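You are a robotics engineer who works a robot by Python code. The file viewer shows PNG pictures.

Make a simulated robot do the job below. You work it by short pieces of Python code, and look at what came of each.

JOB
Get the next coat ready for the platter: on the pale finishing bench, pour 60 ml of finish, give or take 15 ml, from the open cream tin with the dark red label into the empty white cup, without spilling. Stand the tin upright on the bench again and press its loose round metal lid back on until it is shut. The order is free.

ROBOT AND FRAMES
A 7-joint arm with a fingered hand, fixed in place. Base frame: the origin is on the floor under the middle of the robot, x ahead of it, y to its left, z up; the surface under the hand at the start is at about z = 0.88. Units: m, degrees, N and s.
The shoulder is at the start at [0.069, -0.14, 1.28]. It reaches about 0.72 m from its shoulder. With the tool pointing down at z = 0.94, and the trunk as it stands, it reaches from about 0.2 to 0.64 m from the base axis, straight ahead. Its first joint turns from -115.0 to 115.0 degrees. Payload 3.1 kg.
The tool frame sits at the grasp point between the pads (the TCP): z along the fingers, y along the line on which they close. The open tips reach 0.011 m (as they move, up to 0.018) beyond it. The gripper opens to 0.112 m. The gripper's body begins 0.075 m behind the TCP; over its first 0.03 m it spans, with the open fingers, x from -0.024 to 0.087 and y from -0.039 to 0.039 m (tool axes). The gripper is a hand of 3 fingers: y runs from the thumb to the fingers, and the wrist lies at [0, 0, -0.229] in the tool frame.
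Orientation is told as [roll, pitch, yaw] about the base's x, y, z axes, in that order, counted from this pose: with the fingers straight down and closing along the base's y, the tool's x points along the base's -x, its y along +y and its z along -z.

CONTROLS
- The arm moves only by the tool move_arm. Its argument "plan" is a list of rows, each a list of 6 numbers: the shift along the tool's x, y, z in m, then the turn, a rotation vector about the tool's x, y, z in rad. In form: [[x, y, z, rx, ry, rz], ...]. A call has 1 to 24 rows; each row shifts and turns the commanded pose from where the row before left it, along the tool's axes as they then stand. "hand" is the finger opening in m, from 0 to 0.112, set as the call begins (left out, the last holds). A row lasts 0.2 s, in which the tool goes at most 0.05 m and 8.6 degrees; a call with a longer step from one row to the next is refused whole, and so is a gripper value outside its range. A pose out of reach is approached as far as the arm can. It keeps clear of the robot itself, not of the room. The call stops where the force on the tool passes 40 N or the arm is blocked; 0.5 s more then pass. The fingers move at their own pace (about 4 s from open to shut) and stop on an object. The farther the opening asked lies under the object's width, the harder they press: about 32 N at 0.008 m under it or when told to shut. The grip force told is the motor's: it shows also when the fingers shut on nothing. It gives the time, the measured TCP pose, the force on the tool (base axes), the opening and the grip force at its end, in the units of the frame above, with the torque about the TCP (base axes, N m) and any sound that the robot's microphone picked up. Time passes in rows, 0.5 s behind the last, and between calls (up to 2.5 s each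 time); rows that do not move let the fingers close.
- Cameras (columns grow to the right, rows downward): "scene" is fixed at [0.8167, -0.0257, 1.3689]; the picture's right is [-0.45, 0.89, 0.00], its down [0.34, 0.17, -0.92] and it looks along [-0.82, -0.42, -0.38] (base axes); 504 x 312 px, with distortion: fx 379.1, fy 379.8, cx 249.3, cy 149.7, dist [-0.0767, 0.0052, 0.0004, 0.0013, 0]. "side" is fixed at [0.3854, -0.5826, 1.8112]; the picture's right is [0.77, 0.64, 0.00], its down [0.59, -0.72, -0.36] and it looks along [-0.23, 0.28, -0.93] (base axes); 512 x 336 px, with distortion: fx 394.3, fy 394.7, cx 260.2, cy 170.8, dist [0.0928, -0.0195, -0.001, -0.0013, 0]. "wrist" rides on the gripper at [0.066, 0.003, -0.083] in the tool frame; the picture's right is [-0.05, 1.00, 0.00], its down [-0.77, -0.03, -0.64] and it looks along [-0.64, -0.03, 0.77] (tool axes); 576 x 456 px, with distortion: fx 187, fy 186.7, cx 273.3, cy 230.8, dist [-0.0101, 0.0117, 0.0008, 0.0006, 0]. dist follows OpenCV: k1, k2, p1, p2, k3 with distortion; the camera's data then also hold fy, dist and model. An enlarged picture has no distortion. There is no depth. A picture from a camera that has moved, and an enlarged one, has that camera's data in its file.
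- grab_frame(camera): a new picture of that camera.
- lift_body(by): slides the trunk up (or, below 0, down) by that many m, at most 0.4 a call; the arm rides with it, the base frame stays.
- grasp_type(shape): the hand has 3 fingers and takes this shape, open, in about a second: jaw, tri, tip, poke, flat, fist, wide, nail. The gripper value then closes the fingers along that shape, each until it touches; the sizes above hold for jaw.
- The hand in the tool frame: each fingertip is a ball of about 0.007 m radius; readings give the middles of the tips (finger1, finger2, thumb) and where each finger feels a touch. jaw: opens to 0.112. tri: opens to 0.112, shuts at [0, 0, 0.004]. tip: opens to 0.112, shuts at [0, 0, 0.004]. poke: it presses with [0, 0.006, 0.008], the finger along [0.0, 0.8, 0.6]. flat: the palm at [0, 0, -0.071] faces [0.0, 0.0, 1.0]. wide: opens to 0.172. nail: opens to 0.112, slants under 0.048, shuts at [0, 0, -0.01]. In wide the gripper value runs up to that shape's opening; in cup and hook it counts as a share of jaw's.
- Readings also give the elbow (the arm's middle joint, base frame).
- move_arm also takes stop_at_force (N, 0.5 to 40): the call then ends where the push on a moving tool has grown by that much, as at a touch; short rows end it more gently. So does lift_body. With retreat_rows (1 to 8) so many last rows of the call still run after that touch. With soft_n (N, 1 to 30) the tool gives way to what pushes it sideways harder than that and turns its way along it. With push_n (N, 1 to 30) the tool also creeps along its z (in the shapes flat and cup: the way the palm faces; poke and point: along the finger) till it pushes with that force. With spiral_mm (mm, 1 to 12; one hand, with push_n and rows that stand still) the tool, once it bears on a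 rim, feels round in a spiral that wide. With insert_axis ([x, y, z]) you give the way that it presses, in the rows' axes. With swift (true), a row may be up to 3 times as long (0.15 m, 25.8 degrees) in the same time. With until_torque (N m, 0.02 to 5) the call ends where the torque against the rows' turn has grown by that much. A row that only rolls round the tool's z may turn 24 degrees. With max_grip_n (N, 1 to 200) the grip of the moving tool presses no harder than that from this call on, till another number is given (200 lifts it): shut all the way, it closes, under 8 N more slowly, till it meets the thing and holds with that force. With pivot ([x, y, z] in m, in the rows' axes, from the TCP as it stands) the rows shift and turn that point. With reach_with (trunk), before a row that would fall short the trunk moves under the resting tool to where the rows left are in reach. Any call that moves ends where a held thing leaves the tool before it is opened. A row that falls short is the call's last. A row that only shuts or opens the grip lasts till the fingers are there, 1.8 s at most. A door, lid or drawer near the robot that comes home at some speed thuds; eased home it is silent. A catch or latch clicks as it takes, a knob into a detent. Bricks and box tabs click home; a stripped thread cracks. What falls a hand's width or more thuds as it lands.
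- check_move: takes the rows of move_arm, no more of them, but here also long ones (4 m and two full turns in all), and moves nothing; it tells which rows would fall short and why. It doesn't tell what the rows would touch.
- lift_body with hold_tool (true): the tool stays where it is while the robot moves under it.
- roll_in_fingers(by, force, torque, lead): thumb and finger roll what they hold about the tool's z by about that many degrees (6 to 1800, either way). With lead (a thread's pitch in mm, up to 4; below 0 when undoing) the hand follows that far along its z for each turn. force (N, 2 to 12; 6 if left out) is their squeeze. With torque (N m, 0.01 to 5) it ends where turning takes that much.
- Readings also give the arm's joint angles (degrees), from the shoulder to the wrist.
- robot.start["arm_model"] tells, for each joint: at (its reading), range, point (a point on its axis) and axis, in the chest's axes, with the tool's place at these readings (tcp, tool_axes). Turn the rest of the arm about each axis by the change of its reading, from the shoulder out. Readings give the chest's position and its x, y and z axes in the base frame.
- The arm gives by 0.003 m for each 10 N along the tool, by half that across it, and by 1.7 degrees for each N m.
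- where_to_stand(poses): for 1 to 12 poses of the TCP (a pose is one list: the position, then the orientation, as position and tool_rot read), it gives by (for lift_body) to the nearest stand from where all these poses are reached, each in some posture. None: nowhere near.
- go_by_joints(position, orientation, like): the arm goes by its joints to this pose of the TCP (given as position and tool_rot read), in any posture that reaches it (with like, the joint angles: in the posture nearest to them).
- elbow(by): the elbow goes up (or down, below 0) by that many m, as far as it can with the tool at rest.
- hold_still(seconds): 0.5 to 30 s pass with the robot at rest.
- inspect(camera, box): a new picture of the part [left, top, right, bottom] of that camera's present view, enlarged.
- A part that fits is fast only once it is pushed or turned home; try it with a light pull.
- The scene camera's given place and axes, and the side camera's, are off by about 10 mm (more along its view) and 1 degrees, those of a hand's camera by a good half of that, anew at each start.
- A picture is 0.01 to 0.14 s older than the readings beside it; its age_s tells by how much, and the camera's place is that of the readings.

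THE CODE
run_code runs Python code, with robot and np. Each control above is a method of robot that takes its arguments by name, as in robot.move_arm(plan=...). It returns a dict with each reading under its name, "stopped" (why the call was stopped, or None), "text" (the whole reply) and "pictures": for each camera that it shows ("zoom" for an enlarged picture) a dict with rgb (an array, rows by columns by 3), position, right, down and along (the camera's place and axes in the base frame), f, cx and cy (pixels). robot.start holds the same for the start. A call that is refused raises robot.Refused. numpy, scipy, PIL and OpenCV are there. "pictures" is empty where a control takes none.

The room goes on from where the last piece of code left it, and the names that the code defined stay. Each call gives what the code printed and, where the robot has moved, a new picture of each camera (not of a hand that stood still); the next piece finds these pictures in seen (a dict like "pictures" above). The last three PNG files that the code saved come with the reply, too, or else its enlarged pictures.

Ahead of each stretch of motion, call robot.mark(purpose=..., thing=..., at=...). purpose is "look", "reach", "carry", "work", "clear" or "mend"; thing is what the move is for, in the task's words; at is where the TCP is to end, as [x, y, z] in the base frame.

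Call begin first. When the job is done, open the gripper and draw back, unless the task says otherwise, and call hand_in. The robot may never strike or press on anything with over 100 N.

Request:
begin()

```text
The code runs in /workdir/runs/start0.
clock: 0.0
position: [0.1796, -0.3371, 1.1934]
tool_rot: [0.1, -0.1, 0.1]
wrist_force: [0.3, 0.0, 0.5]
ft_torque: [0.01, 0.02, 0.01]
grip_width: 0.112
grip_force: 0.2
shape: jaw
fingertips: [[0.0094, 0.061, 0.0042], [-0.0107, 0.0622, 0.0046], [0.0, -0.0637, 0.0048]]
joint angles: [86.2, -25.5, -1.6, 130.1, 0.0, 51.5, -150.7]
elbow: [0.0832, -0.1607, 1.5357]
trunk travel left (down, up): [-0.877, 0.113]
chest position: [-0.0006, -0.0012, 1.3008]
chest axes: [[1.0, 0.0004, 0.0005], [-0.0004, 1.0, 0.001], [-0.0005, -0.001, 1.0]]
at 0 s; pictures: scene, wrist, side
```

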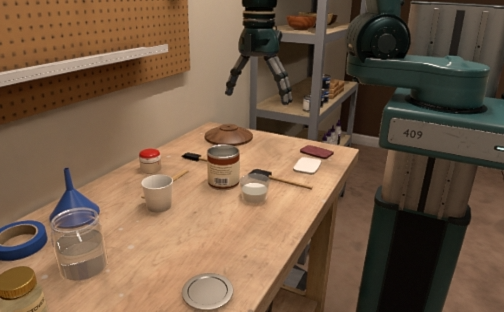

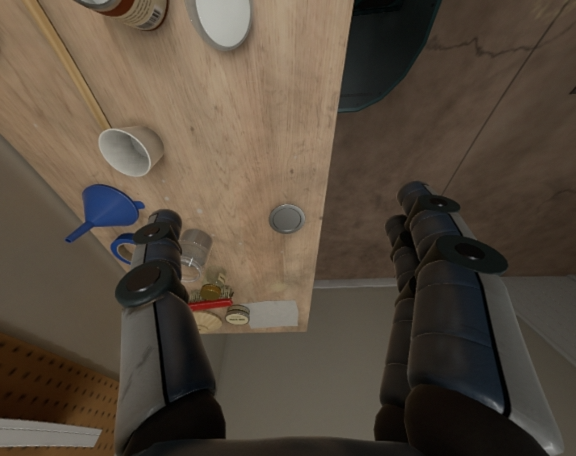

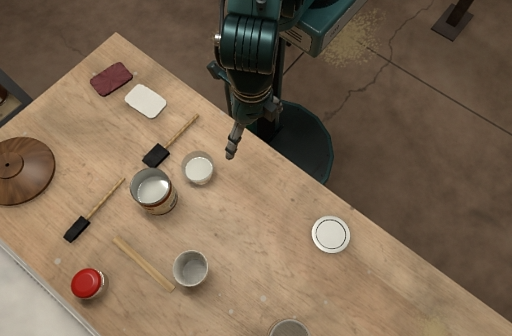

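```python
import numpy as np, cv2, json
from PIL import Image
S=robot.start
for k,v in S.items():
    if k not in('pictures',): print(k, v)
for c,p in S['pictures'].items():
    print(c,{k:(v if k!='rgb' else v.shape) for k,v in p.items()})
Z={}
def insp(cam,box,name):
    r=robot.inspect(camera=cam,box=box)
    p=r['pictures']['zoom']; Z[name]=p
    Image.fromarray(np.asarray(p['rgb']).astype(np.uint8)).save(name+'.png')
    print(name,{k:(v if k!='rgb' else v.shape) for k,v in p.items()})
    return p
insp('scene',[130,130,290,230],'sc1')
insp('side',[110,140,230,300],'sd1')
insp('side',[300,205,360,265],'sd_lid')
```

```text
stopped None
text clock: 0.0
position: [0.1796, -0.3371, 1.1934]
tool_rot: [0.1, -0.1, 0.1]
wrist_force: [0.3, 0.0, 0.5]
ft_torque: [0.01, 0.02, 0.01]
grip_width: 0.112
grip_force: 0.2
shape: jaw
fingertips: [[0.0094, 0.061, 0.0042], [-0.0107, 0.0622, 0.0046], [0.0, -0.0637, 0.0048]]
joint angles: [86.2, -25.5, -1.6, 130.1, 0.0, 51.5, -150.7]
elbow: [0.0832, -0.1607, 1.5357]
trunk travel left (down, up): [-0.877, 0.113]
chest position: [-0.0006, -0.0012, 1.3008]
chest axes: [[1.0, 0.0004, 0.0005], [-0.0004, 1.0, 0.001], [-0.0005, -0.001, 1.0]]
clock 0.0
position [0.1796, -0.3371, 1.1934]
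tool_rot [0.1, -0.1, 0.1]
wrist_force [0.3, 0.0, 0.5]
ft_torque [0.01, 0.02, 0.01]
grip_width 0.112
grip_force 0.2
shape jaw
fingertips [[0.0094, 0.061, 0.0042], [-0.0107, 0.0622, 0.0046], [0.0, -0.0637, 0.0048]]
joint angles [86.2, -25.5, -1.6, 130.1, 0.0, 51.5, -150.7]
elbow [0.0832, -0.1607, 1.5357]
trunk travel left (down, up) [-0.877, 0.113]
chest position [-0.0006, -0.0012, 1.3008]
chest axes [[1.0, 0.0004, 0.0005], [-0.0004, 1.0, 0.001], [-0.0005, -0.001, 1.0]]
arm_model {'at': [86.22, -25.53, -1.64, 130.11, 0.0, 51.53, -150.71], 'range': [[-112.0, 112.0], [-135.0, 135.0], [-18.0, 155.0], [2.0, 147.0], [-164.0, 164.0], [-115.0, 115.0], [-172.0, 172.0]], 'point': [[0.0606, 0.0012, -0.0999], [0.0698, -0.1385, -0.0198], [0.0699, -0.1384, 0.0002], [0.083, -0.1614, 0.2366], [0.1211, -0.2292, 0.2176], [0.1802, -0.3348, 0.1216], [0.1802, -0.3349, 0.0516]], 'axis': [[-0.0005, -0.001, -1.0], [-0.0005, -0.001, -1.0], [0.8719, 0.4896, -0.0009], [0.8719, 0.4896, -0.0009], [0.3831, -0.6833, -0.6215], [0.8719, 0.4896, -0.0009], [-0.0005, -0.001, -1.0]], 'slides': [False, False, False, False, False, False, False], 'tcp': [0.1801, -0.335, -0.1072], 'tool_axes': [[-1.0, -0.0004, 0.0005], [-0.0004, 1.0, -0.001], [-0.0005, -0.001, -1.0]]}
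scene {'position': array([ 0.8167, -0.0257,  1.3689]), 'right': array([-0.4541,  0.891 ,  0.    ]), 'down': array([ 0.3406,  0.1736, -0.924 ]), 'along': array([-0.8233, -0.4196, -0.3823]), 'f': 379.1, 'cx': 249.3, 'cy': 149.7, 'fy': 379.8, 'dist': array([-0.0767,  0.0052,  0.0004,  0.0013,  0.    ]), 'model': 'radial', 'age_s': 0.033, 'rgb': (312, 504, 3)}
wrist {'position': array([ 0.1132, -0.3332,  1.2765]), 'right': array([0.0459, 0.9989, 0.0012]), 'down': array([ 0.7703, -0.0362,  0.6367]), 'along': array([ 0.636 , -0.0283, -0.7711]), 'f': 187.0, 'cx': 273.3, 'cy': 230.8, 'fy': 186.7, 'dist': array([-0.0101,  0.0117,  0.0008,  0.0006,  0.    ]), 'model': 'radial', 'age_s': 0.054, 'rgb': (456, 576, 3)}
side {'position': array([ 0.3854, -0.5826,  1.8112]), 'right': array([0.7714, 0.6363, 0.    ]), 'down': array([ 0.5941, -0.7202, -0.3583]), 'along': array([-0.228 ,  0.2764, -0.9336]), 'f': 394.3, 'cx': 260.2, 'cy': 170.8, 'fy': 394.7, 'dist': array([ 0.0928, -0.0195, -0.001 , -0.0013,  0.    ]), 'model': 'radial', 'age_s': 0.048, 'rgb': (336, 512, 3)}
sc1 {'position': array([ 0.8167, -0.0257,  1.3689]), 'right': array([-0.4541,  0.891 ,  0.    ]), 'down': array([ 0.3406,  0.1736, -0.924 ]), 'along': array([-0.8233, -0.4196, -0.3823]), 'f': 1174.6, 'cx': 375.8, 'cy': 61.3, 'age_s': 0.033, 'rgb': (313, 504, 3)}
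sd1 {'position': array([ 0.3854, -0.5826,  1.8112]), 'right': array([0.7714, 0.6363, 0.    ]), 'down': array([ 0.5941, -0.7202, -0.3583]), 'along': array([-0.228 ,  0.2764, -0.9336]), 'f': 827.3, 'cx': 442.5, 'cy': 64.5, 'age_s': 0.048, 'rgb': (333, 512, 3)}
sd_lid {'position': array([ 0.3854, -0.5826,  1.8112]), 'right': array([0.7714, 0.6363, 0.    ]), 'down': array([ 0.5941, -0.7202, -0.3583]), 'along': array([-0.228 ,  0.2764, -0.9336]), 'f': 2200.1, 'cx': -131.8, 'cy': -189.8, 'age_s': 0.048, 'rgb': (333, 512, 3)}
at 0 s; pictures: sc1.png, sd1.png, sd_lid.png
```

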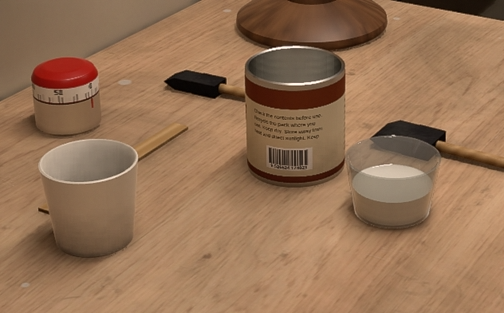

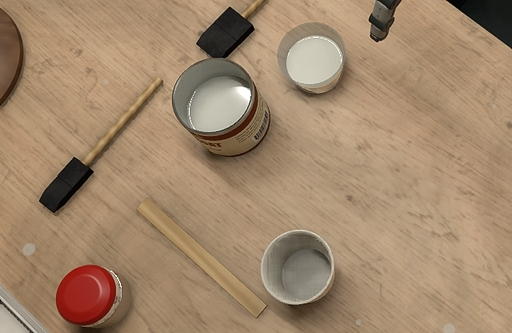

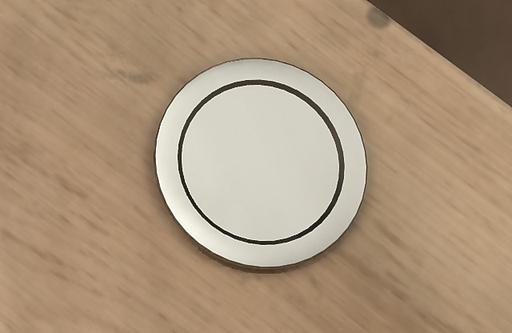

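```python
insp('scene',[180,138,268,194],'sc_tin')
insp('scene',[115,166,199,218],'sc_cup')
insp('scene',[166,260,250,312],'sc_lid')
```

```text
sc_tin {'position': array([ 0.8167, -0.0257,  1.3689]), 'right': array([-0.4541,  0.891 ,  0.    ]), 'down': array([ 0.3406,  0.1736, -0.924 ]), 'along': array([-0.8233, -0.4196, -0.3823]), 'f': 2113.1, 'cx': 393.8, 'cy': 65.1, 'age_s': 0.033, 'rgb': (313, 504, 3)}
sc_cup {'position': array([ 0.8167, -0.0257,  1.3689]), 'right': array([-0.4541,  0.891 ,  0.    ]), 'down': array([ 0.3406,  0.1736, -0.924 ]), 'along': array([-0.8233, -0.4196, -0.3823]), 'f': 2227.3, 'cx': 800.0, 'cy': -94.8, 'age_s': 0.033, 'rgb': (313, 504, 3)}
sc_lid {'position': array([ 0.8167, -0.0257,  1.3689]), 'right': array([-0.4541,  0.891 ,  0.    ]), 'down': array([ 0.3406,  0.1736, -0.924 ]), 'along': array([-0.8233, -0.4196, -0.3823]), 'f': 2184.6, 'cx': 494.8, 'cy': -638.4, 'age_s': 0.033, 'rgb': (313, 504, 3)}
at 0 s; pictures: sc_tin.png, sc_cup.png, sc_lid.png
```

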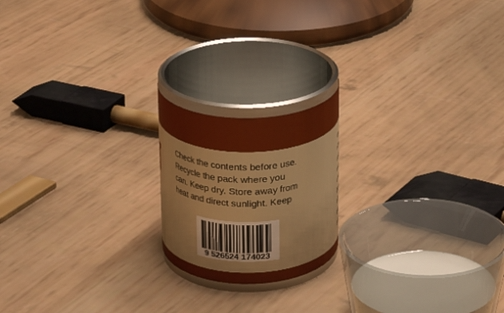

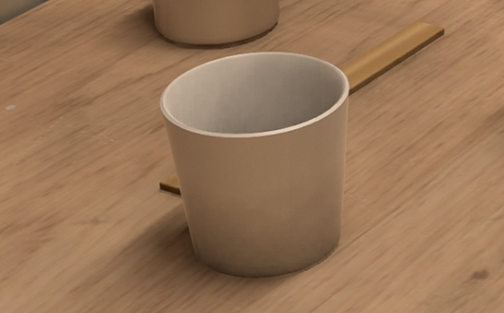

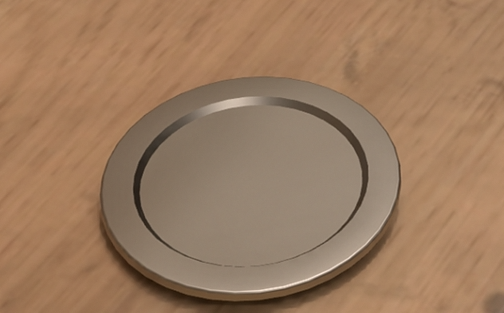

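```python
insp('side',[112,162,198,218],'sd_tin')
insp('side',[148,241,234,297],'sd_cup')
insp('wrist',[240,180,336,256],'wr_lid')
```

```text
sd_tin {'position': array([ 0.3854, -0.5826,  1.8112]), 'right': array([0.7714, 0.6363, 0.    ]), 'down': array([ 0.5941, -0.7202, -0.3583]), 'along': array([-0.228 ,  0.2764, -0.9336]), 'f': 2353.4, 'cx': 876.9, 'cy': 52.1, 'age_s': 0.048, 'rgb': (333, 512, 3)}
sd_cup {'position': array([ 0.3854, -0.5826,  1.8112]), 'right': array([0.7714, 0.6363, 0.    ]), 'down': array([ 0.5941, -0.7202, -0.3583]), 'along': array([-0.228 ,  0.2764, -0.9336]), 'f': 2363.6, 'cx': 666.1, 'cy': -416.3, 'age_s': 0.048, 'rgb': (333, 512, 3)}
wr_lid {'position': array([ 0.1132, -0.3332,  1.2765]), 'right': array([0.0459, 0.9989, 0.0012]), 'down': array([ 0.7703, -0.0362,  0.6367]), 'along': array([ 0.636 , -0.0283, -0.7711]), 'f': 1114.8, 'cx': 200.1, 'cy': 303.8, 'age_s': 0.054, 'rgb': (454, 576, 3)}
at 0 s; pictures: sd_tin.png, sd_cup.png, wr_lid.png
```

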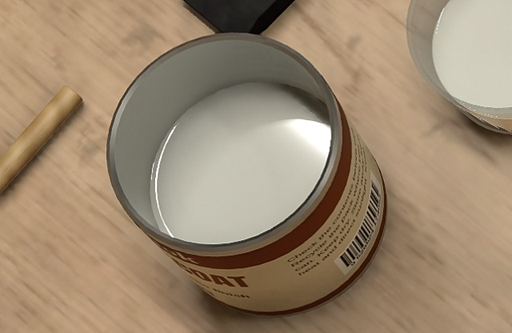

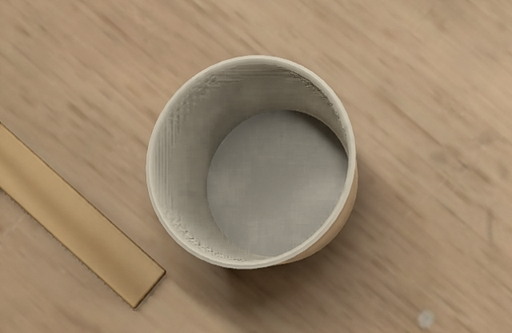

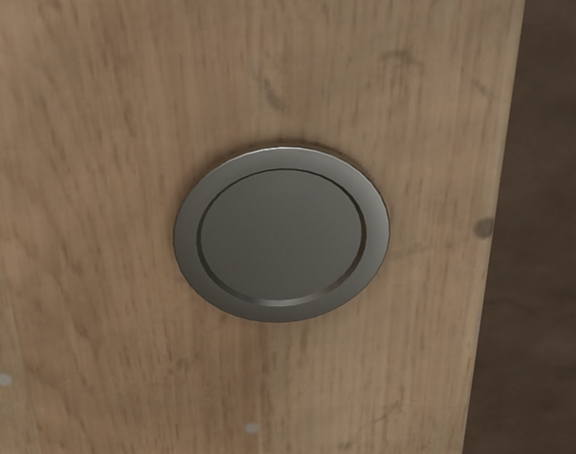

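```python
from scipy.optimize import least_squares
from scipy.spatial.transform import Rotation as Rot
np.set_printoptions(precision=4,suppress=True,linewidth=150)
def K_of(p): return np.array([[p['f'],0,p['cx']],[0,p.get('fy',p['f']),p['cy']],[0,0,1.]])
def R_of(p):
    M=np.array([p['right'],p['down'],p['along']],float).T
    u,s,vt=np.linalg.svd(M); return u@vt
def ray(p,uv):
    uv=np.array(uv,float).reshape(-1,1,2)
    d=np.array(p.get('dist',np.zeros(5)),float)
    n=cv2.undistortPoints(uv,K_of(p),d).reshape(-1,2)
    v=np.c_[n,np.ones(len(n))]@R_of(p).T
    return v/np.linalg.norm(v,axis=1)[:,None]
def onz(p,uv,z):
    v=ray(p,uv); o=np.array(p['position']); return o+v*((z-o[2])/v[:,2])[:,None]
def proj(p,X):
    X=np.array(X,float).reshape(-1,3); c=(X-np.array(p['position']))@R_of(p)
    d=np.array(p.get('dist',np.zeros(5)),float)
    return cv2.projectPoints(c,np.zeros(3),np.zeros(3),K_of(p),d)[0].reshape(-1,2)
def tri(obs):
    A=np.zeros((3,3));b=np.zeros(3)
    for p,uv in obs:
        v=ray(p,uv)[0];M=np.eye(3)-np.outer(v,v);A+=M;b+=M@np.array(p['position'])
    X=np.linalg.solve(A,b)
    return X,[np.linalg.norm(np.cross(X-np.array(p['position']),ray(p,uv)[0])).round(4) for p,uv in obs]
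W0=S['pictures']['wrist'];SC0=S['pictures']['scene'];SD0=S['pictures']['side']
print('lid',tri([(Z['sc_lid'],(251,181)),(Z['sd_lid'],(261,163)),(Z['wr_lid'],(281,238))]))
print('lid sc/sd',tri([(Z['sc_lid'],(251,181)),(Z['sd_lid'],(261,163))]))
print('cup',tri([(Z['sc_cup'],(254,93)),(Z['sd_cup'],(251,161)),(W0,(124,153))]))
print('cup sc/sd',tri([(Z['sc_cup'],(254,93)),(Z['sd_cup'],(251,161))]))
print('tin',tri([(Z['sc_tin'],(248,72)),(Z['sd_tin'],(224,142))]))
for n,uv in dict(corner=(116,32),edge=(511,328),clear=(200,172),jar=(288,335),timer=(92,282),platter=(15,170),back=(95,335),back2=(0,238)).items():
    print(n,onz(SD0,uv,0.88))
for uv in [(352,0),(309,331),(190,333)]: print(onz(W0,uv,0.88))
insp('wrist',[80,110,180,190],'wr_cup')
insp('wrist',[80,0,270,150],'wr_tin')
```

```text
lid (array([ 0.3931, -0.3205,  0.8915]), [np.float64(0.0028), np.float64(0.0077), np.float64(0.0095)])
lid sc/sd (array([ 0.3899, -0.3263,  0.8864]), [np.float64(0.0002), np.float64(0.0002)])
cup (array([ 0.2002, -0.5901,  0.9513]), [np.float64(0.002), np.float64(0.0024), np.float64(0.0018)])
cup sc/sd (array([ 0.2003, -0.5907,  0.9525]), [np.float64(0.002), np.float64(0.002)])
tin (array([ 0.0136, -0.5167,  0.9759]), [np.float64(0.0028), np.float64(0.0028)])
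corner [[-0.4274 -0.242   0.88  ]]
edge [[ 0.7955 -0.2437  0.88  ]]
clear [[ 0.0431 -0.406   0.88  ]]
jar [[ 0.4453 -0.5608  0.88  ]]
timer [[ 0.0375 -0.7517  0.88  ]]
platter [[-0.3064 -0.6878  0.88  ]]
back [[ 0.1252 -0.8191  0.88  ]]
back2 [[-0.1967 -0.8138  0.88  ]]
[[ 0.0402 -0.2232  0.88  ]]
[[ 1.0913 -0.2011  0.88  ]]
[[ 1.0863 -0.7967  0.88  ]]
wr_cup {'position': array([ 0.1132, -0.3332,  1.2765]), 'right': array([0.0459, 0.9989, 0.0012]), 'down': array([ 0.7703, -0.0362,  0.6367]), 'along': array([ 0.636 , -0.0283, -0.7711]), 'f': 1055.4, 'cx': 1096.9, 'cy': 685.4, 'age_s': 0.054, 'rgb': (454, 576, 3)}
wr_tin {'position': array([ 0.1132, -0.3332,  1.2765]), 'right': array([0.0459, 0.9989, 0.0012]), 'down': array([ 0.7703, -0.0362,  0.6367]), 'along': array([ 0.636 , -0.0283, -0.7711]), 'f': 568.6, 'cx': 586.0, 'cy': 698.5, 'age_s': 0.054, 'rgb': (454, 576, 3)}
at 0 s; pictures: wr_cup.png, wr_tin.png
```

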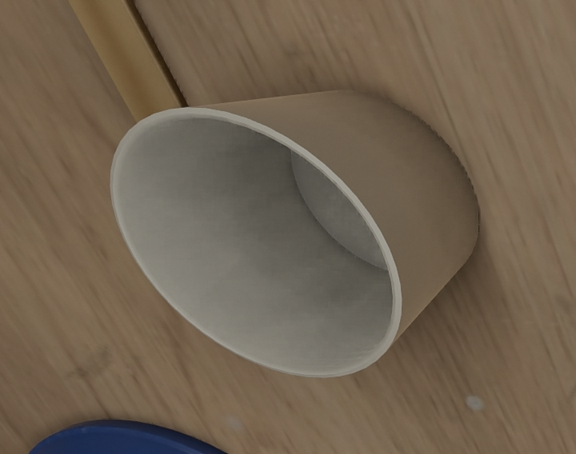

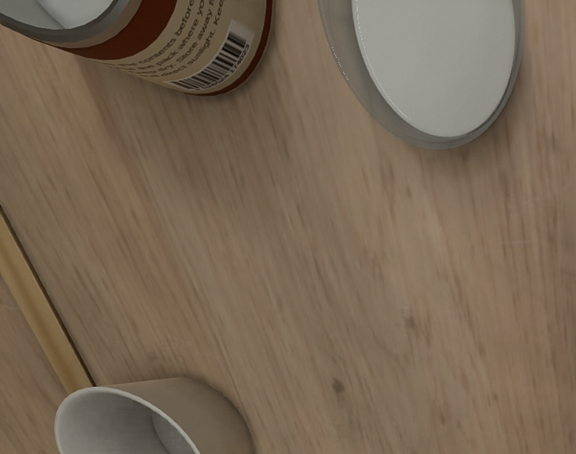

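```python
insp('scene',[205,50,305,112],'sc_hand')
insp('side',[196,108,282,164],'sd_hand')
def up(p,name,s=3,box=None):
    im=np.asarray(p['rgb']).astype(np.uint8)
    if box: im=im[box[1]:box[3],box[0]:box[2]]
    Image.fromarray(cv2.resize(im,None,fx=s,fy=s,interpolation=cv2.INTER_CUBIC)).save(name)
R0=np.diag([-1.,1,-1])
def Rtool(rpy): return Rot.from_euler('xyz',rpy,degrees=True).as_matrix()@R0
def rpy_of(R): return Rot.from_matrix(R@R0.T).as_euler('xyz',degrees=True)
tips=np.array(S['position'])+np.array(S['fingertips'])@Rtool(S['tool_rot']).T
print(tips); print(proj(Z['sc_hand'],tips)); print(proj(Z['sd_hand'],tips))
print(proj(W0,tips))
up(W0,'w0.png',2)
```

```text
sc_hand {'position': array([ 0.8167, -0.0257,  1.3689]), 'right': array([-0.4541,  0.891 ,  0.    ]), 'down': array([ 0.3406,  0.1736, -0.924 ]), 'along': array([-0.8233, -0.4196, -0.3823]), 'f': 1894.7, 'cx': 223.3, 'cy': 500.7, 'age_s': 0.033, 'rgb': (313, 504, 3)}
sd_hand {'position': array([ 0.3854, -0.5826,  1.8112]), 'right': array([0.7714, 0.6363, 0.    ]), 'down': array([ 0.5941, -0.7202, -0.3583]), 'along': array([-0.228 ,  0.2764, -0.9336]), 'f': 2353.4, 'cx': 382.0, 'cy': 373.3, 'age_s': 0.048, 'rgb': (333, 512, 3)}
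[[ 0.1701 -0.2761  1.1893]
 [ 0.1902 -0.2749  1.1889]
 [ 0.1797 -0.4008  1.1885]]
[[412.4961 238.4117]
 [395.0784 252.3025]
 [109.8608 209.5415]]
[[477.3416 -41.1334]
 [531.8238  -6.3781]
 [232.9394 269.2052]]
[[382.5003 205.6661]
 [373.6519 233.1908]
 [165.9124 226.947 ]]
at 0 s; pictures: sc_hand.png, sd_hand.png, w0.png
```

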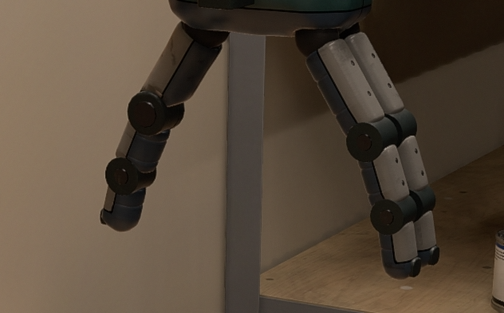

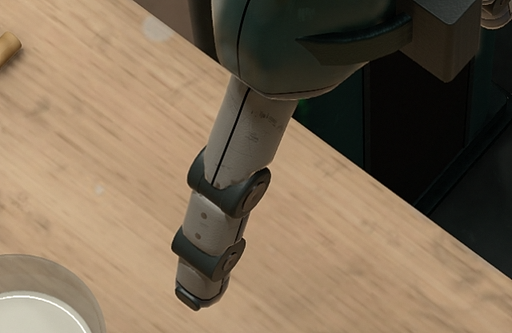

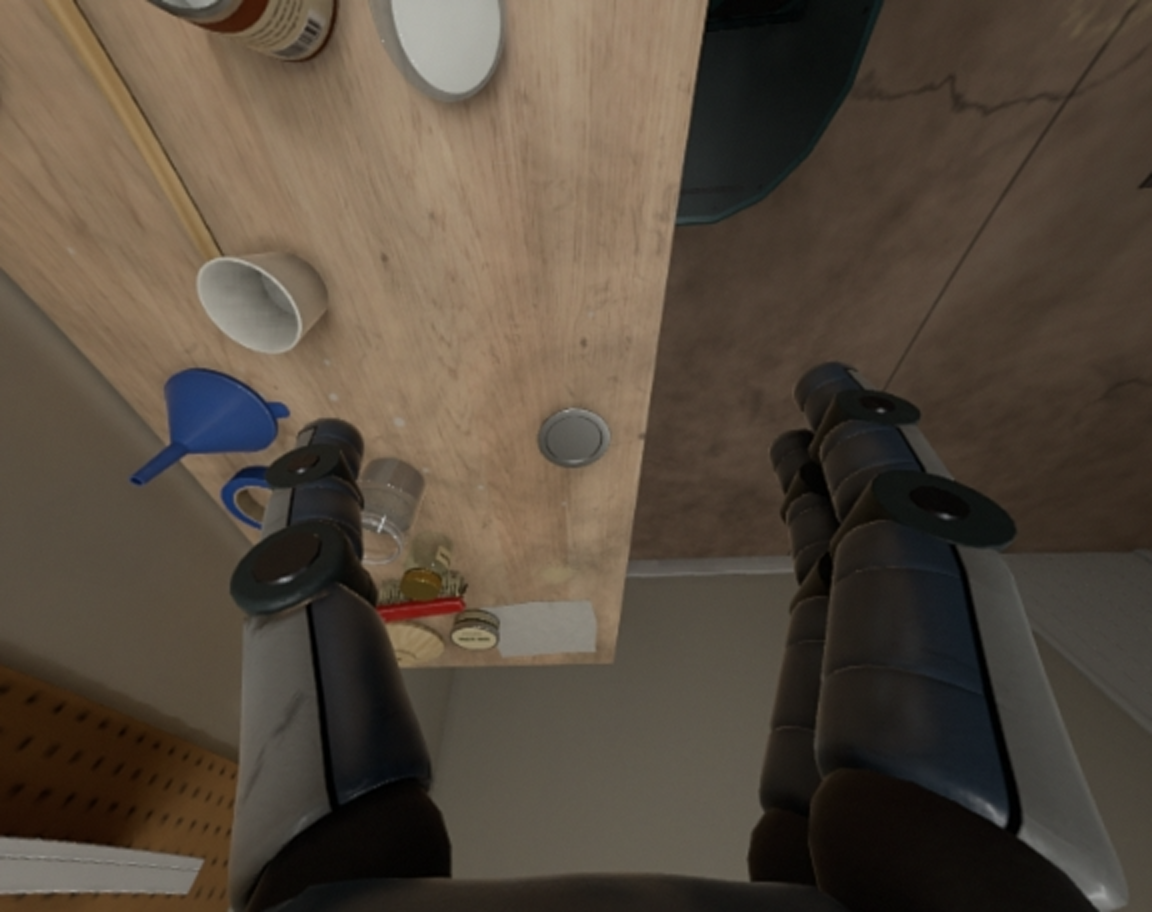

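```python
def tile(cam,box):
    return robot.inspect(camera=cam,box=[int(b) for b in box])['pictures']['zoom']
T={'side':[], 'scene':[], 'wrist':[]}
for x in range(0,400,96):
    for y in range(84,260,56):
        T['side'].append(tile('side',[x,y,x+128,y+84]))
for x in range(40,300,80):
    for y in (120,176,232):
        T['scene'].append(tile('scene',[x,y,x+128,y+80]))
for x in range(0,240,110):
    for y in (0,90,180):
        T['wrist'].append(tile('wrist',[x,y,x+144,y+114]))
def ortho(tiles,z=0.88,x0=-0.15,x1=0.65,y0=-0.8,y1=-0.2,res=0.001,fix=None):
    xs=np.arange(x0,x1,res);ys=np.arange(y1,y0,-res)
    X,Y=np.meshgrid(xs,ys);P=np.c_[X.ravel(),Y.ravel(),np.full(X.size,z)]
    acc=np.zeros(X.shape+(3,));w=np.zeros(X.shape)
    for p in tiles:
        q=fix(p) if fix else p
        c=(P-q['position'])@R_of(q)
        u=(q['f']*c[:,0]/c[:,2]+q['cx']).reshape(X.shape).astype(np.float32);v=(q['f']*c[:,1]/c[:,2]+q['cy']).reshape(X.shape).astype(np.float32)
        im=np.asarray(p['rgb']).astype(np.float32);h,wd=im.shape[:2]
        m=np.clip(np.minimum(np.minimum(u,wd-1-u),np.minimum(v,h-1-v)),0,40)*(c[:,2].reshape(X.shape)>0)
        acc+=cv2.remap(im,u,v,cv2.INTER_LINEAR)*m[...,None];w+=m
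    return (acc/np.maximum(w,1e-6)[...,None]).astype(np.uint8),xs,ys
O={}
for c in T:
    O[c],xs,ys=ortho(T[c]);Image.fromarray(O[c]).save('o_'+c+'.png')
```

```text
at 0 s; pictures: o_side.png, o_scene.png, o_wrist.png
```

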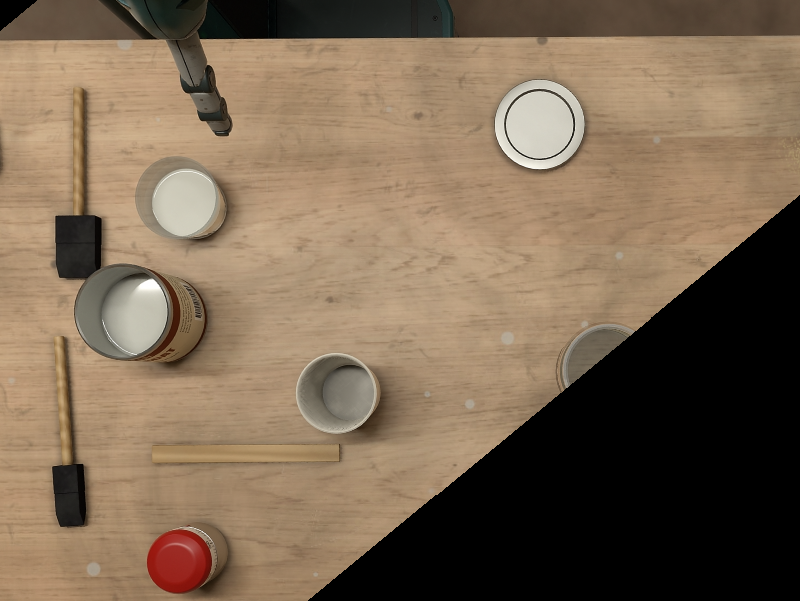

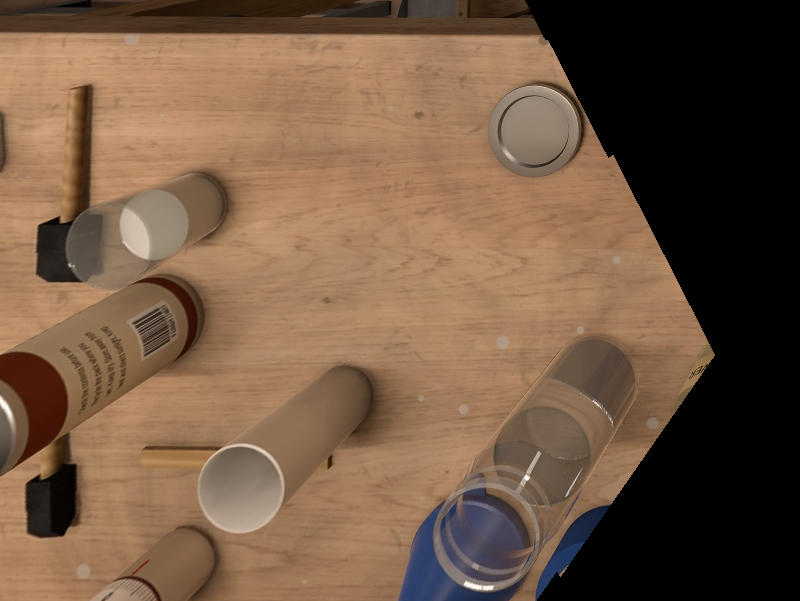

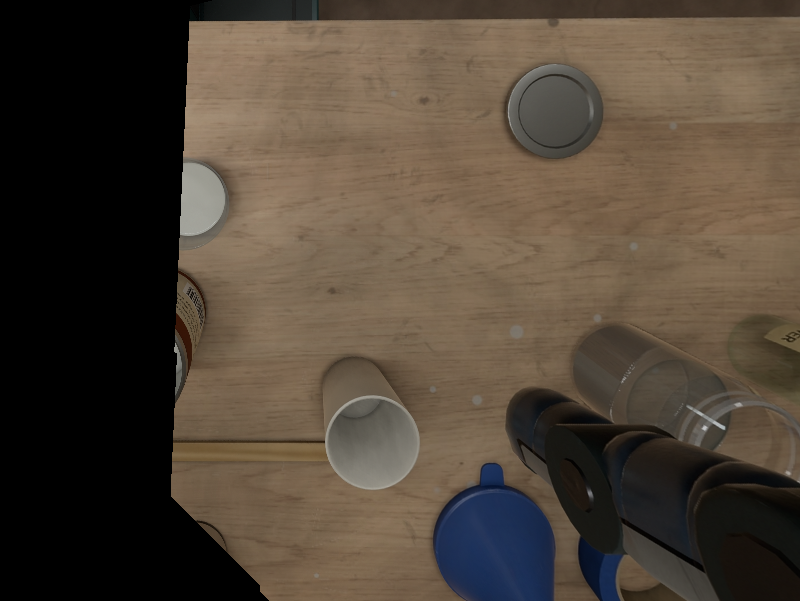

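```python
def hp(im):
    g=np.log(im.astype(np.float32).mean(2)+5)
    return cv2.GaussianBlur(g,(0,0),1.0)-cv2.GaussianBlur(g,(0,0),6)
def match(A,B,step=25,hw=20,sr=26,thr=0.6):
    a=hp(A);b=hp(B);out={}
    H,Wd=a.shape
    for y in range(hw+sr,H-hw-sr,step):
        for x in range(hw+sr,Wd-hw-sr,step):
            t=a[y-hw:y+hw+1,x-hw:x+hw+1]
            if A[y-hw:y+hw+1,x-hw:x+hw+1].max(2).min()<30 or t.std()>0.04: continue
            s=b[y-hw-sr:y+hw+sr+1,x-hw-sr:x+hw+sr+1]
            r=cv2.matchTemplate(s,t,cv2.TM_CCOEFF_NORMED)
            _,m,_,(i,j)=cv2.minMaxLoc(r)
            if m<thr or i in(0,2*sr) or j in (0,2*sr): continue
            dx=0.5*(r[j,i-1]-r[j,i+1])/(r[j,i-1]-2*r[j,i]+r[j,i+1]);dy=0.5*(r[j-1,i]-r[j+1,i])/(r[j-1,i]-2*r[j,i]+r[j+1,i])
            if not np.isfinite(dx+dy): continue
            out[(x,y)]=(x+i-sr+dx,y+j-sr+dy,m)
    return out
m1=match(O['side'],O['scene']);m2=match(O['side'],O['wrist'])
def filt(m,th=1.2):
    k=list(m);a=np.array(k,np.float32);b=np.array([m[i][:2] for i in k],np.float32)
    H,inl=cv2.findHomography(a,b,cv2.RANSAC,th)
    return {i:m[i] for i,f in zip(k,inl.ravel()) if f}
print(len(m1),len(m2));m1=filt(m1);m2=filt(m2);print(len(m1),len(m2))
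insp('wrist',[120,195,216,271],'wr_th');insp('wrist',[365,175,461,251],'wr_fi')
up(Z['sc_hand'],'sc_hand2.png',3,[80,150,460,300])
```

```text
210 219
193 207
wr_th {'position': array([ 0.1132, -0.3332,  1.2765]), 'right': array([0.0459, 0.9989, 0.0012]), 'down': array([ 0.7703, -0.0362,  0.6367]), 'along': array([ 0.636 , -0.0283, -0.7711]), 'f': 1112.5, 'cx': 915.8, 'cy': 214.6, 'age_s': 0.054, 'rgb': (454, 576, 3)}
wr_fi {'position': array([ 0.1132, -0.3332,  1.2765]), 'right': array([0.0459, 0.9989, 0.0012]), 'down': array([ 0.7703, -0.0362,  0.6367]), 'along': array([ 0.636 , -0.0283, -0.7711]), 'f': 1113.6, 'cx': -542.3, 'cy': 333.8, 'age_s': 0.054, 'rgb': (454, 576, 3)}
at 0 s; pictures: wr_th.png, wr_fi.png, sc_hand2.png
```

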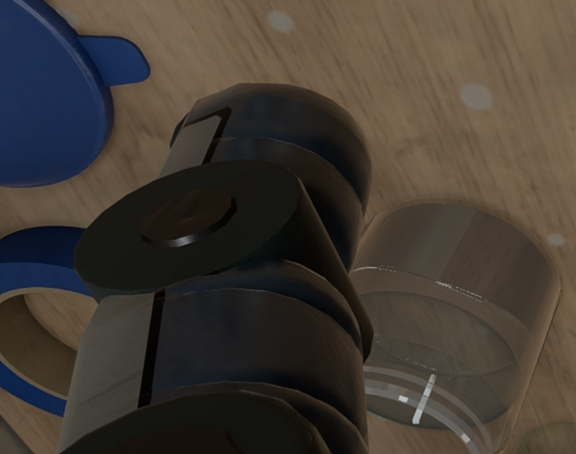

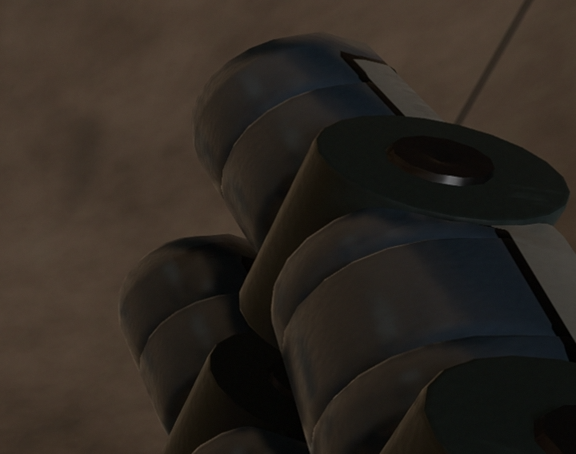

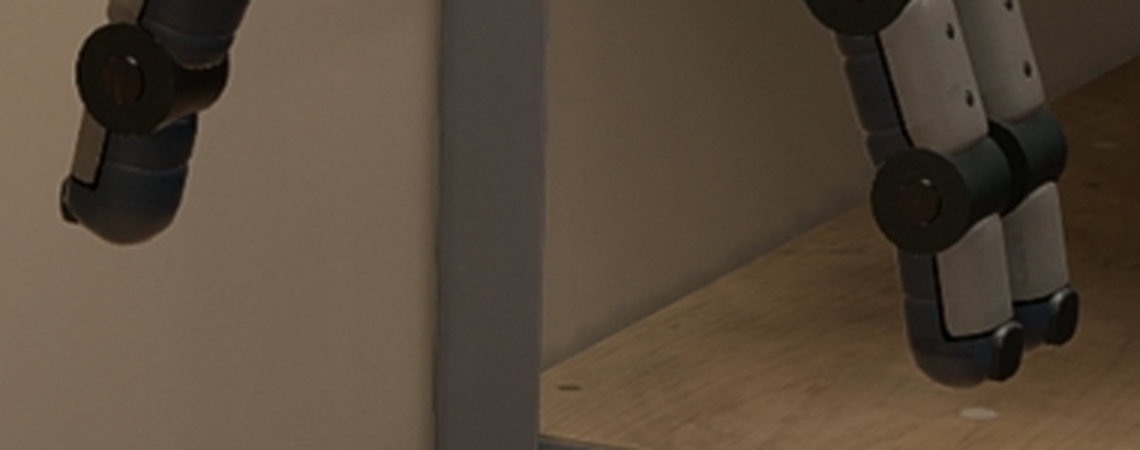

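```python
def o2w(x,y): return np.array([-0.15+x*0.001,-0.2-y*0.001,0.88])
CAM0={'scene':SC0,'side':SD0,'wrist':W0}
def camdir(p,X):
    c=(np.array(X)-p['position'])@R_of(p); return c/np.linalg.norm(c,axis=-1,keepdims=True)
def camray(p,uv): return ray(p,uv)@R_of(p)
def corr(p,d):
    q=dict(p);R=R_of(p);q['position']=np.array(p['position'])+R@d[:3]
    R2=R@Rot.from_rotvec(d[3:]).as_matrix();q['right'],q['down'],q['along']=R2.T;return q
pairs=[]
for m,c in((m1,'scene'),(m2,'wrist')):
    a=camdir(SD0,[o2w(*k) for k in m]);b=camdir(CAM0[c],[o2w(*v[:2]) for v in m.values()])
    pairs.append(('side',SD0,a,c,CAM0[c],b))
known=[('scene',SC0,camray(Z['sc_hand'],[(417.3,251),(399,262.3),(122.7,214.3)]),tips,0.001),
       ('side',SD0,camray(Z['sd_hand'],[(200,284)]),tips[2:],0.001),
       ('wrist',W0,np.r_[camray(Z['wr_fi'],[(293,128),(200,315)]),camray(Z['wr_th'],[(275,178)])],tips,0.001)]
IDX={'scene':0,'side':6,'wrist':12}
def hit(q,c,z):
    v=c@R_of(q).T;return q['position']+v*((z-q['position'][2])/v[:,2])[:,None]
ZT_PRIOR=[0.88,0.005]
def res(x):
    r=[];D={c:x[i:i+6] for c,i in IDX.items()};z=x[18]
    for c in IDX:
        s=0.6 if c=='wrist' else 1
        r+=list(D[c]/(s*np.array([.008,.008,.016,.014,.014,.014])))
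    r.append((z-ZT_PRIOR[0])/ZT_PRIOR[1])
    for c1,p1,a,c2,p2,b in pairs:
        r+=list(((hit(corr(p1,D[c1]),a,z)-hit(corr(p2,D[c2]),b,z))[:,:2]/0.001).ravel())
    for c,p,a,X,s in known:
        q=corr(p,D[c]);v=a@R_of(q).T
        r+=list((np.cross(X-q['position'],v)/s).ravel())
    return np.array(r)
def solve():
    global sol,DC,ZT
    sol=least_squares(res,np.r_[np.zeros(18),0.88],x_scale=0.01)
    sd=np.sqrt(np.diag(np.linalg.inv(sol.jac.T@sol.jac)))
    DC={c:sol.x[i:i+6] for c,i in IDX.items()};ZT=sol.x[18]
    for c,i in IDX.items(): print(c,DC[c][:3]*1000,np.degrees(DC[c][3:]),'sd',sd[i:i+3]*1000,np.degrees(sd[i+3:i+6]))
    print('zt',ZT,sd[18],'rms',np.sqrt(np.mean(sol.fun[19:]**2)),sol.fun[-21:])
solve()
def F(p,c): return corr(p,DC[c])
cam_of={'sc':'scene','sd':'side','wr':'wrist'}
def ZF(n): return F(Z[n],cam_of[n[:2]])
print('lid',tri([(ZF('sc_lid'),(251,181)),(ZF('sd_lid'),(261,163)),(ZF('wr_lid'),(281,238))]))
print('cup',tri([(ZF('sc_cup'),(254,93)),(ZF('sd_cup'),(251,161)),(F(W0,'wrist'),(124,153))]))
print('tin',tri([(ZF('sc_tin'),(248,72)),(ZF('sd_tin'),(224,142))]))
up(Z['sc_tin'],'a.png',3,[130,20,370,310]);up(Z['sd_tin'],'b.png',3,[90,20,410,330])
```

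```text
scene [ -2.9618  -0.5917 -10.9823] [ 0.0493  0.1223 -0.8973] sd [3.42   1.0064 4.6011] [0.035  0.2505 0.1035]
side [ 6.9755 -5.1875 -6.0911] [-0.1675  0.1963  0.2461] sd [2.1805 1.6399 4.3191] [0.0991 0.1423 0.2546]
wrist [-6.8865  3.0313 12.1469] [ 0.3916 -0.0934  0.1418] sd [0.6965 0.5438 0.7363] [0.0579 0.1862 0.2056]
zt 0.88479083542808 0.001973168959026818 rms 0.2219406754501157 [ 0.314  -0.7839 -0.0458 -0.0862 -0.0608  0.3796  0.0999  0.4819 -1.3301 -0.782  -0.0478  0.2465  0.4454  0.161   0.3933 -0.4392  0.5866  0.112
 -0.5239 -1.0699  0.431 ]
lid (array([ 0.3976, -0.3198,  0.8902]), [np.float64(0.0003), np.float64(0.0005), np.float64(0.0003)])
cup (array([ 0.2055, -0.5866,  0.953 ]), [np.float64(0.0002), np.float64(0.0015), np.float64(0.0015)])
tin (array([ 0.0216, -0.511 ,  0.9813]), [np.float64(0.0004), np.float64(0.0004)])
at 0 s; pictures: a.png, b.png
```

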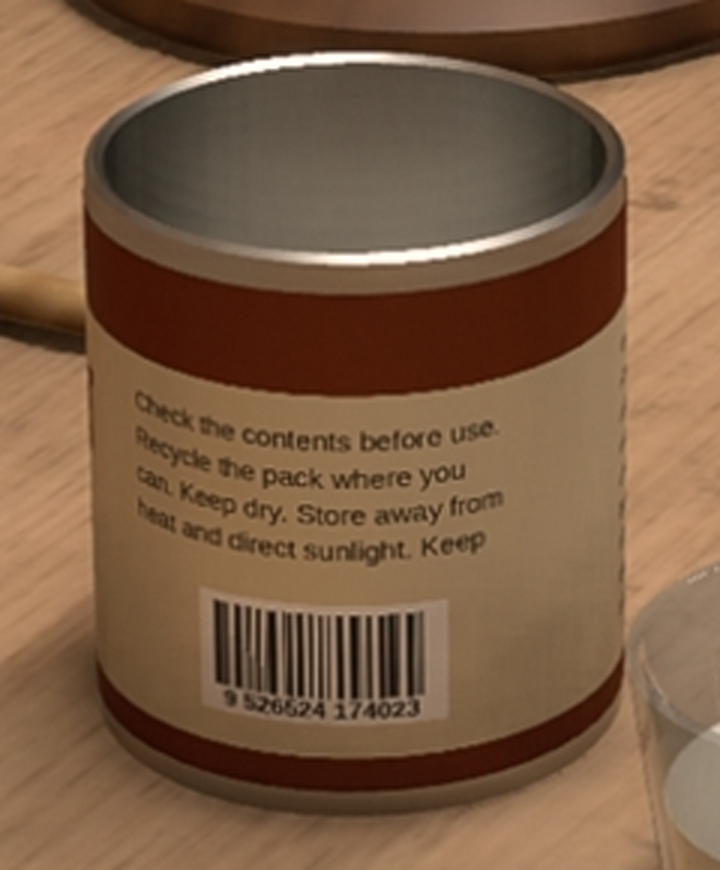

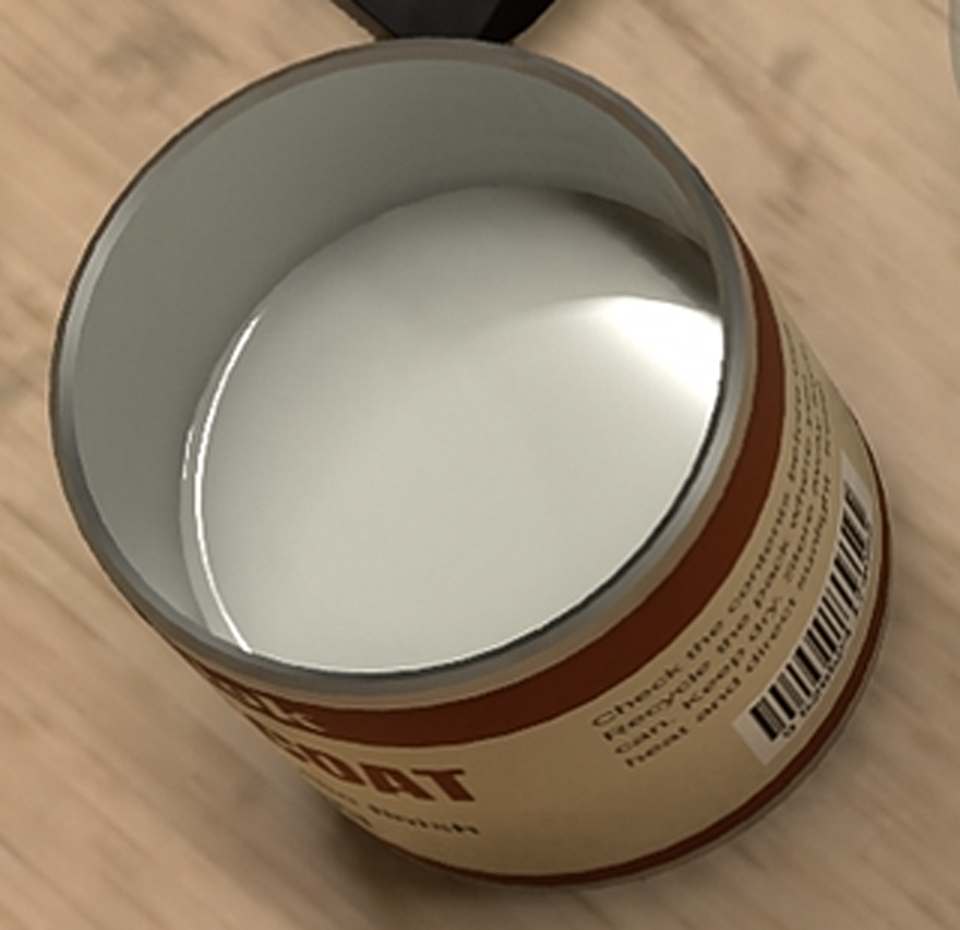

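```python
def U(pts,s,ox,oy): return (np.array(pts,float)+0.5)/s-0.5+[ox,oy]
def circ(c,r,n=720):
    t=np.linspace(0,2*np.pi,n);return np.c_[c[0]+r*np.cos(t),c[1]+r*np.sin(t),np.full(n,c[2])]
def cdist(p,pts,c,r):
    # signed pixel distance to a horizontal circle
    pts=np.array(pts,float);f=lambda q:np.linalg.norm(onz(p,q,c[2])[:,:2]-np.array(c[:2]),axis=1)-r
    d=f(pts);g=np.hypot(f(pts+[.1,0])-d,f(pts+[0,.1])-d)/.1;return d/g
sct=ZF('sc_tin');sdt=ZF('sd_tin')
a_out=U([(84,168),(140,96),(240,60),(350,51),(480,63),(580,102),(626,162)],3,130,20)
a_in=U([(105,165),(160,103),(250,73),(350,65),(470,76),(560,108),(606,162),(540,220),(450,246),(350,253),(230,241),(150,211)],3,130,20)
a_bot=U([(110,737),(180,786),(270,808),(360,813),(460,803),(550,772),(610,722)],3,130,20)
b_out=U([(50,400),(80,270),(160,155),(280,70),(430,39),(570,67),(680,155),(80,525),(140,610)],3,90,20)
b_in=U([(74,400),(100,280),(175,172),(290,90),(430,60),(560,85),(655,165),(712,270),(724,350),(690,480),(620,572),(500,648),(370,672),(250,650),(160,590),(100,505)],3,90,20)
b_liq=U([(180,500),(192,410),(232,325),(300,258),(390,207),(490,185),(580,190),(660,220),(190,580)],3,90,20)
def f(x):
    cx,cy,zt,ro,ri,zl=x
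    return np.r_[cdist(sct,a_out,(cx,cy,zt-0.001),ro),cdist(sct,a_in,(cx,cy,zt-0.001),ri),cdist(sdt,b_out,(cx,cy,zt-0.001),ro),cdist(sdt,b_in,(cx,cy,zt-0.001),ri),cdist(sdt,b_liq,(cx,cy,zl),ri),cdist(sct,a_bot,(cx,cy,ZT+0.0005),ro-0.0005)]
s=least_squares(f,[0.02,-0.511,0.981,0.042,0.04,0.93],x_scale=0.01);print('tin',s.x,s.fun.round(1));TIN=s.x
print('H',TIN[2]-ZT,'liq above bench',TIN[5]-ZT,'vol approx',np.pi*TIN[4]**2*(TIN[5]-ZT-0.003)*1e6)
up(Z['sc_cup'],'a.png',3,[140,35,370,290]);up(Z['sd_cup'],'b.png',3,[130,40,380,290]);up(Z['wr_cup'],'c.png',2,[90,70,500,400])
```

```text
tin [ 0.0213 -0.5111  0.9827  0.0433  0.0401  0.9377] [-0.8  0.1  1.8  1.3  1.  -0.5  1.2 -1.2 -1.4 -0.5 -1.  -1.3 -1.7  1.2 -0.   0.  -0.5 -0.9 -1.9  0.3 -0.5 -0.7  0.4 -0.  -0.1 -1.6 -0.4 -0.   0.9
  0.2 -0.5  0.6  0.8  1.3 -1.5 -0.7  0.7  1.2  1.   0.8  0.3  0.3 -0.5 -0.3 -0.6  0.4  1.4  0.2 -0.3 -0.8 -0.5 -0.5 -0.   1.1  0.7 -0.  -0.3  0.1
  0.1  0.6]
H 0.09793280752483102 liq above bench 0.05293444321108587 vol approx 252.58043950448447
at 0 s; pictures: a.png, b.png, c.png
```

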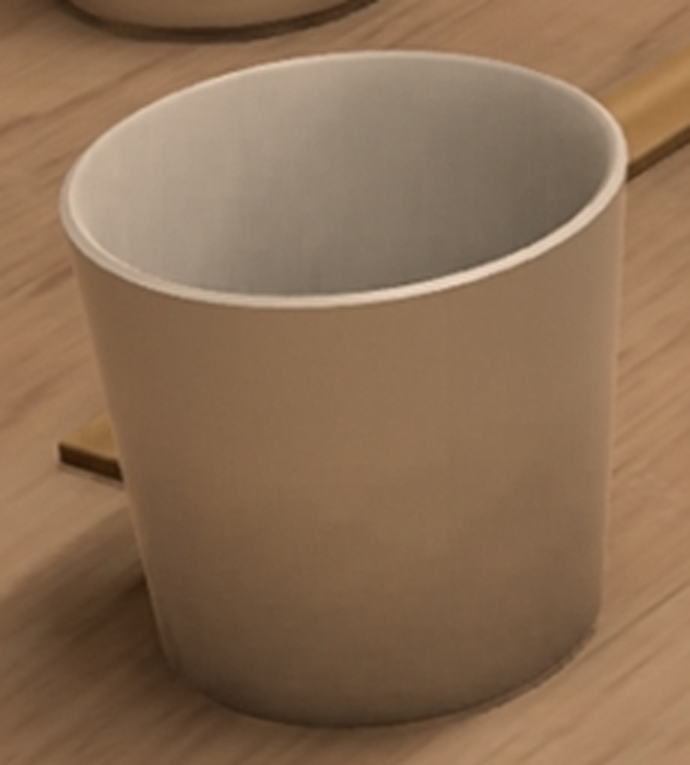

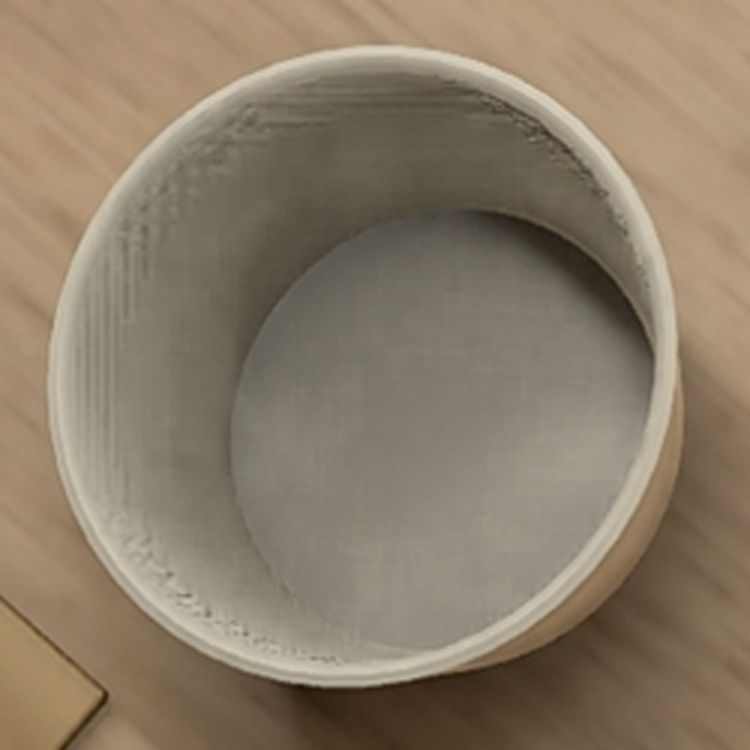

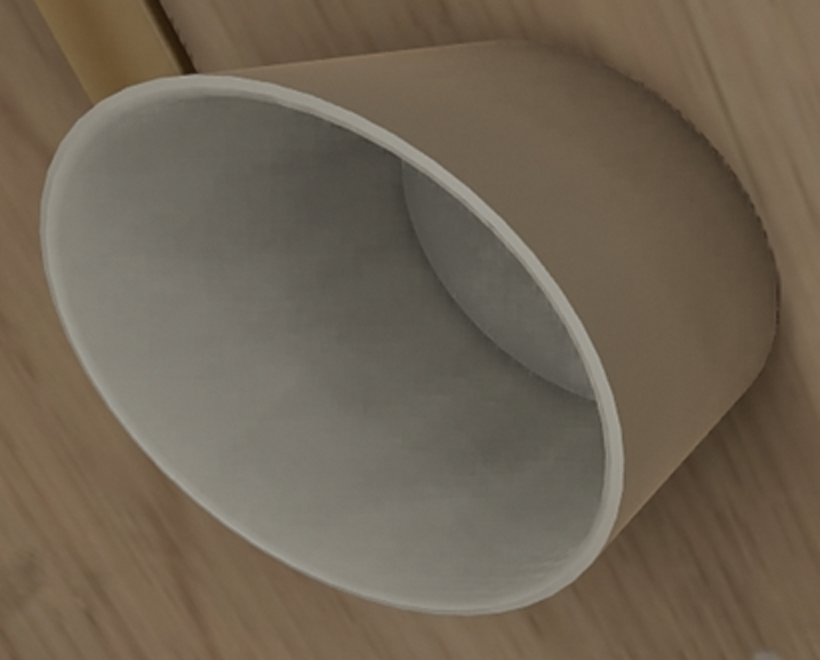

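```python
scc=ZF('sc_cup');sdc=ZF('sd_cup');wrc=ZF('wr_cup')
ca_out=U([(60,205),(95,143),(180,92),(290,59),(390,50),(500,59),(590,98),(627,160)],3,140,35)
ca_bot=U([(185,688),(250,717),(340,730),(440,719),(520,690),(580,645)],3,140,35)
cb_out=U([(48,380),(75,255),(160,135),(280,62),(390,44),(500,68),(600,140),(660,240),(678,345),(80,520),(170,630),(260,675),(340,687)],3,130,40)
cb_floor=U([(231,440),(250,345),(310,266),(380,223),(460,209),(540,226),(610,275),(650,345),(250,535),(300,603)],3,130,40)
cc_out=U([(40,220),(62,135),(120,88),(190,74),(75,355),(160,470),(280,565),(390,608),(470,615),(560,590)],2,90,70)
cc_bot=U([(600,65),(680,117),(745,195),(777,280)],2,90,70)
cc_floor=U([(402,165),(415,235),(455,300),(520,360),(590,399)],2,90,70)
def f(x):
    cx,cy,zt,ro,rb,zf,rf=x
    return np.r_[cdist(scc,ca_out,(cx,cy,zt-.0005),ro),cdist(sdc,cb_out,(cx,cy,zt-.0005),ro),cdist(wrc,cc_out,(cx,cy,zt-.0005),ro),
      cdist(scc,ca_bot,(cx,cy,ZT+.0005),rb),cdist(wrc,cc_bot,(cx,cy,ZT+.0005),rb),cdist(sdc,cb_floor,(cx,cy,zf),rf),cdist(wrc,cc_floor,(cx,cy,zf),rf)]
s=least_squares(f,[0.205,-0.587,0.953,0.04,0.03,0.89,0.03],x_scale=0.01);print('cup',s.x,s.fun.round(1));CUP=s.x
up(Z['sc_lid'],'a.png',3,[85,60,420,313]);up(Z['sd_lid'],'b.png',3,[140,45,385,290]);up(Z['wr_lid'],'c.png',3,[160,130,405,335])
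```

```text
cup [ 0.2065 -0.5856  0.9545  0.0375  0.0298  0.8872  0.0277] [-0.6 -1.2 -0.6  0.5  0.5  0.7 -0.5  0.2 -0.4 -0.5 -0.7 -0.2  0.2  0.2  0.1  0.3  0.3 -1.  -0.6 -0.2  0.  -0.5  1.2  1.   0.3 -0.1 -0.2  1.1  0.5
 -0.6 -0.5  1.2  0.3  0.8  1.   0.7  0.4 -1.7 -1.1 -0.3  0.5 -0.2  0.6  0.1  0.1 -0.3 -0.4 -0.1 -0.4  0.2  0.6 -0.1  0.8 -0.1 -1.  -0. ]
at 0 s; pictures: a.png, b.png, c.png
```

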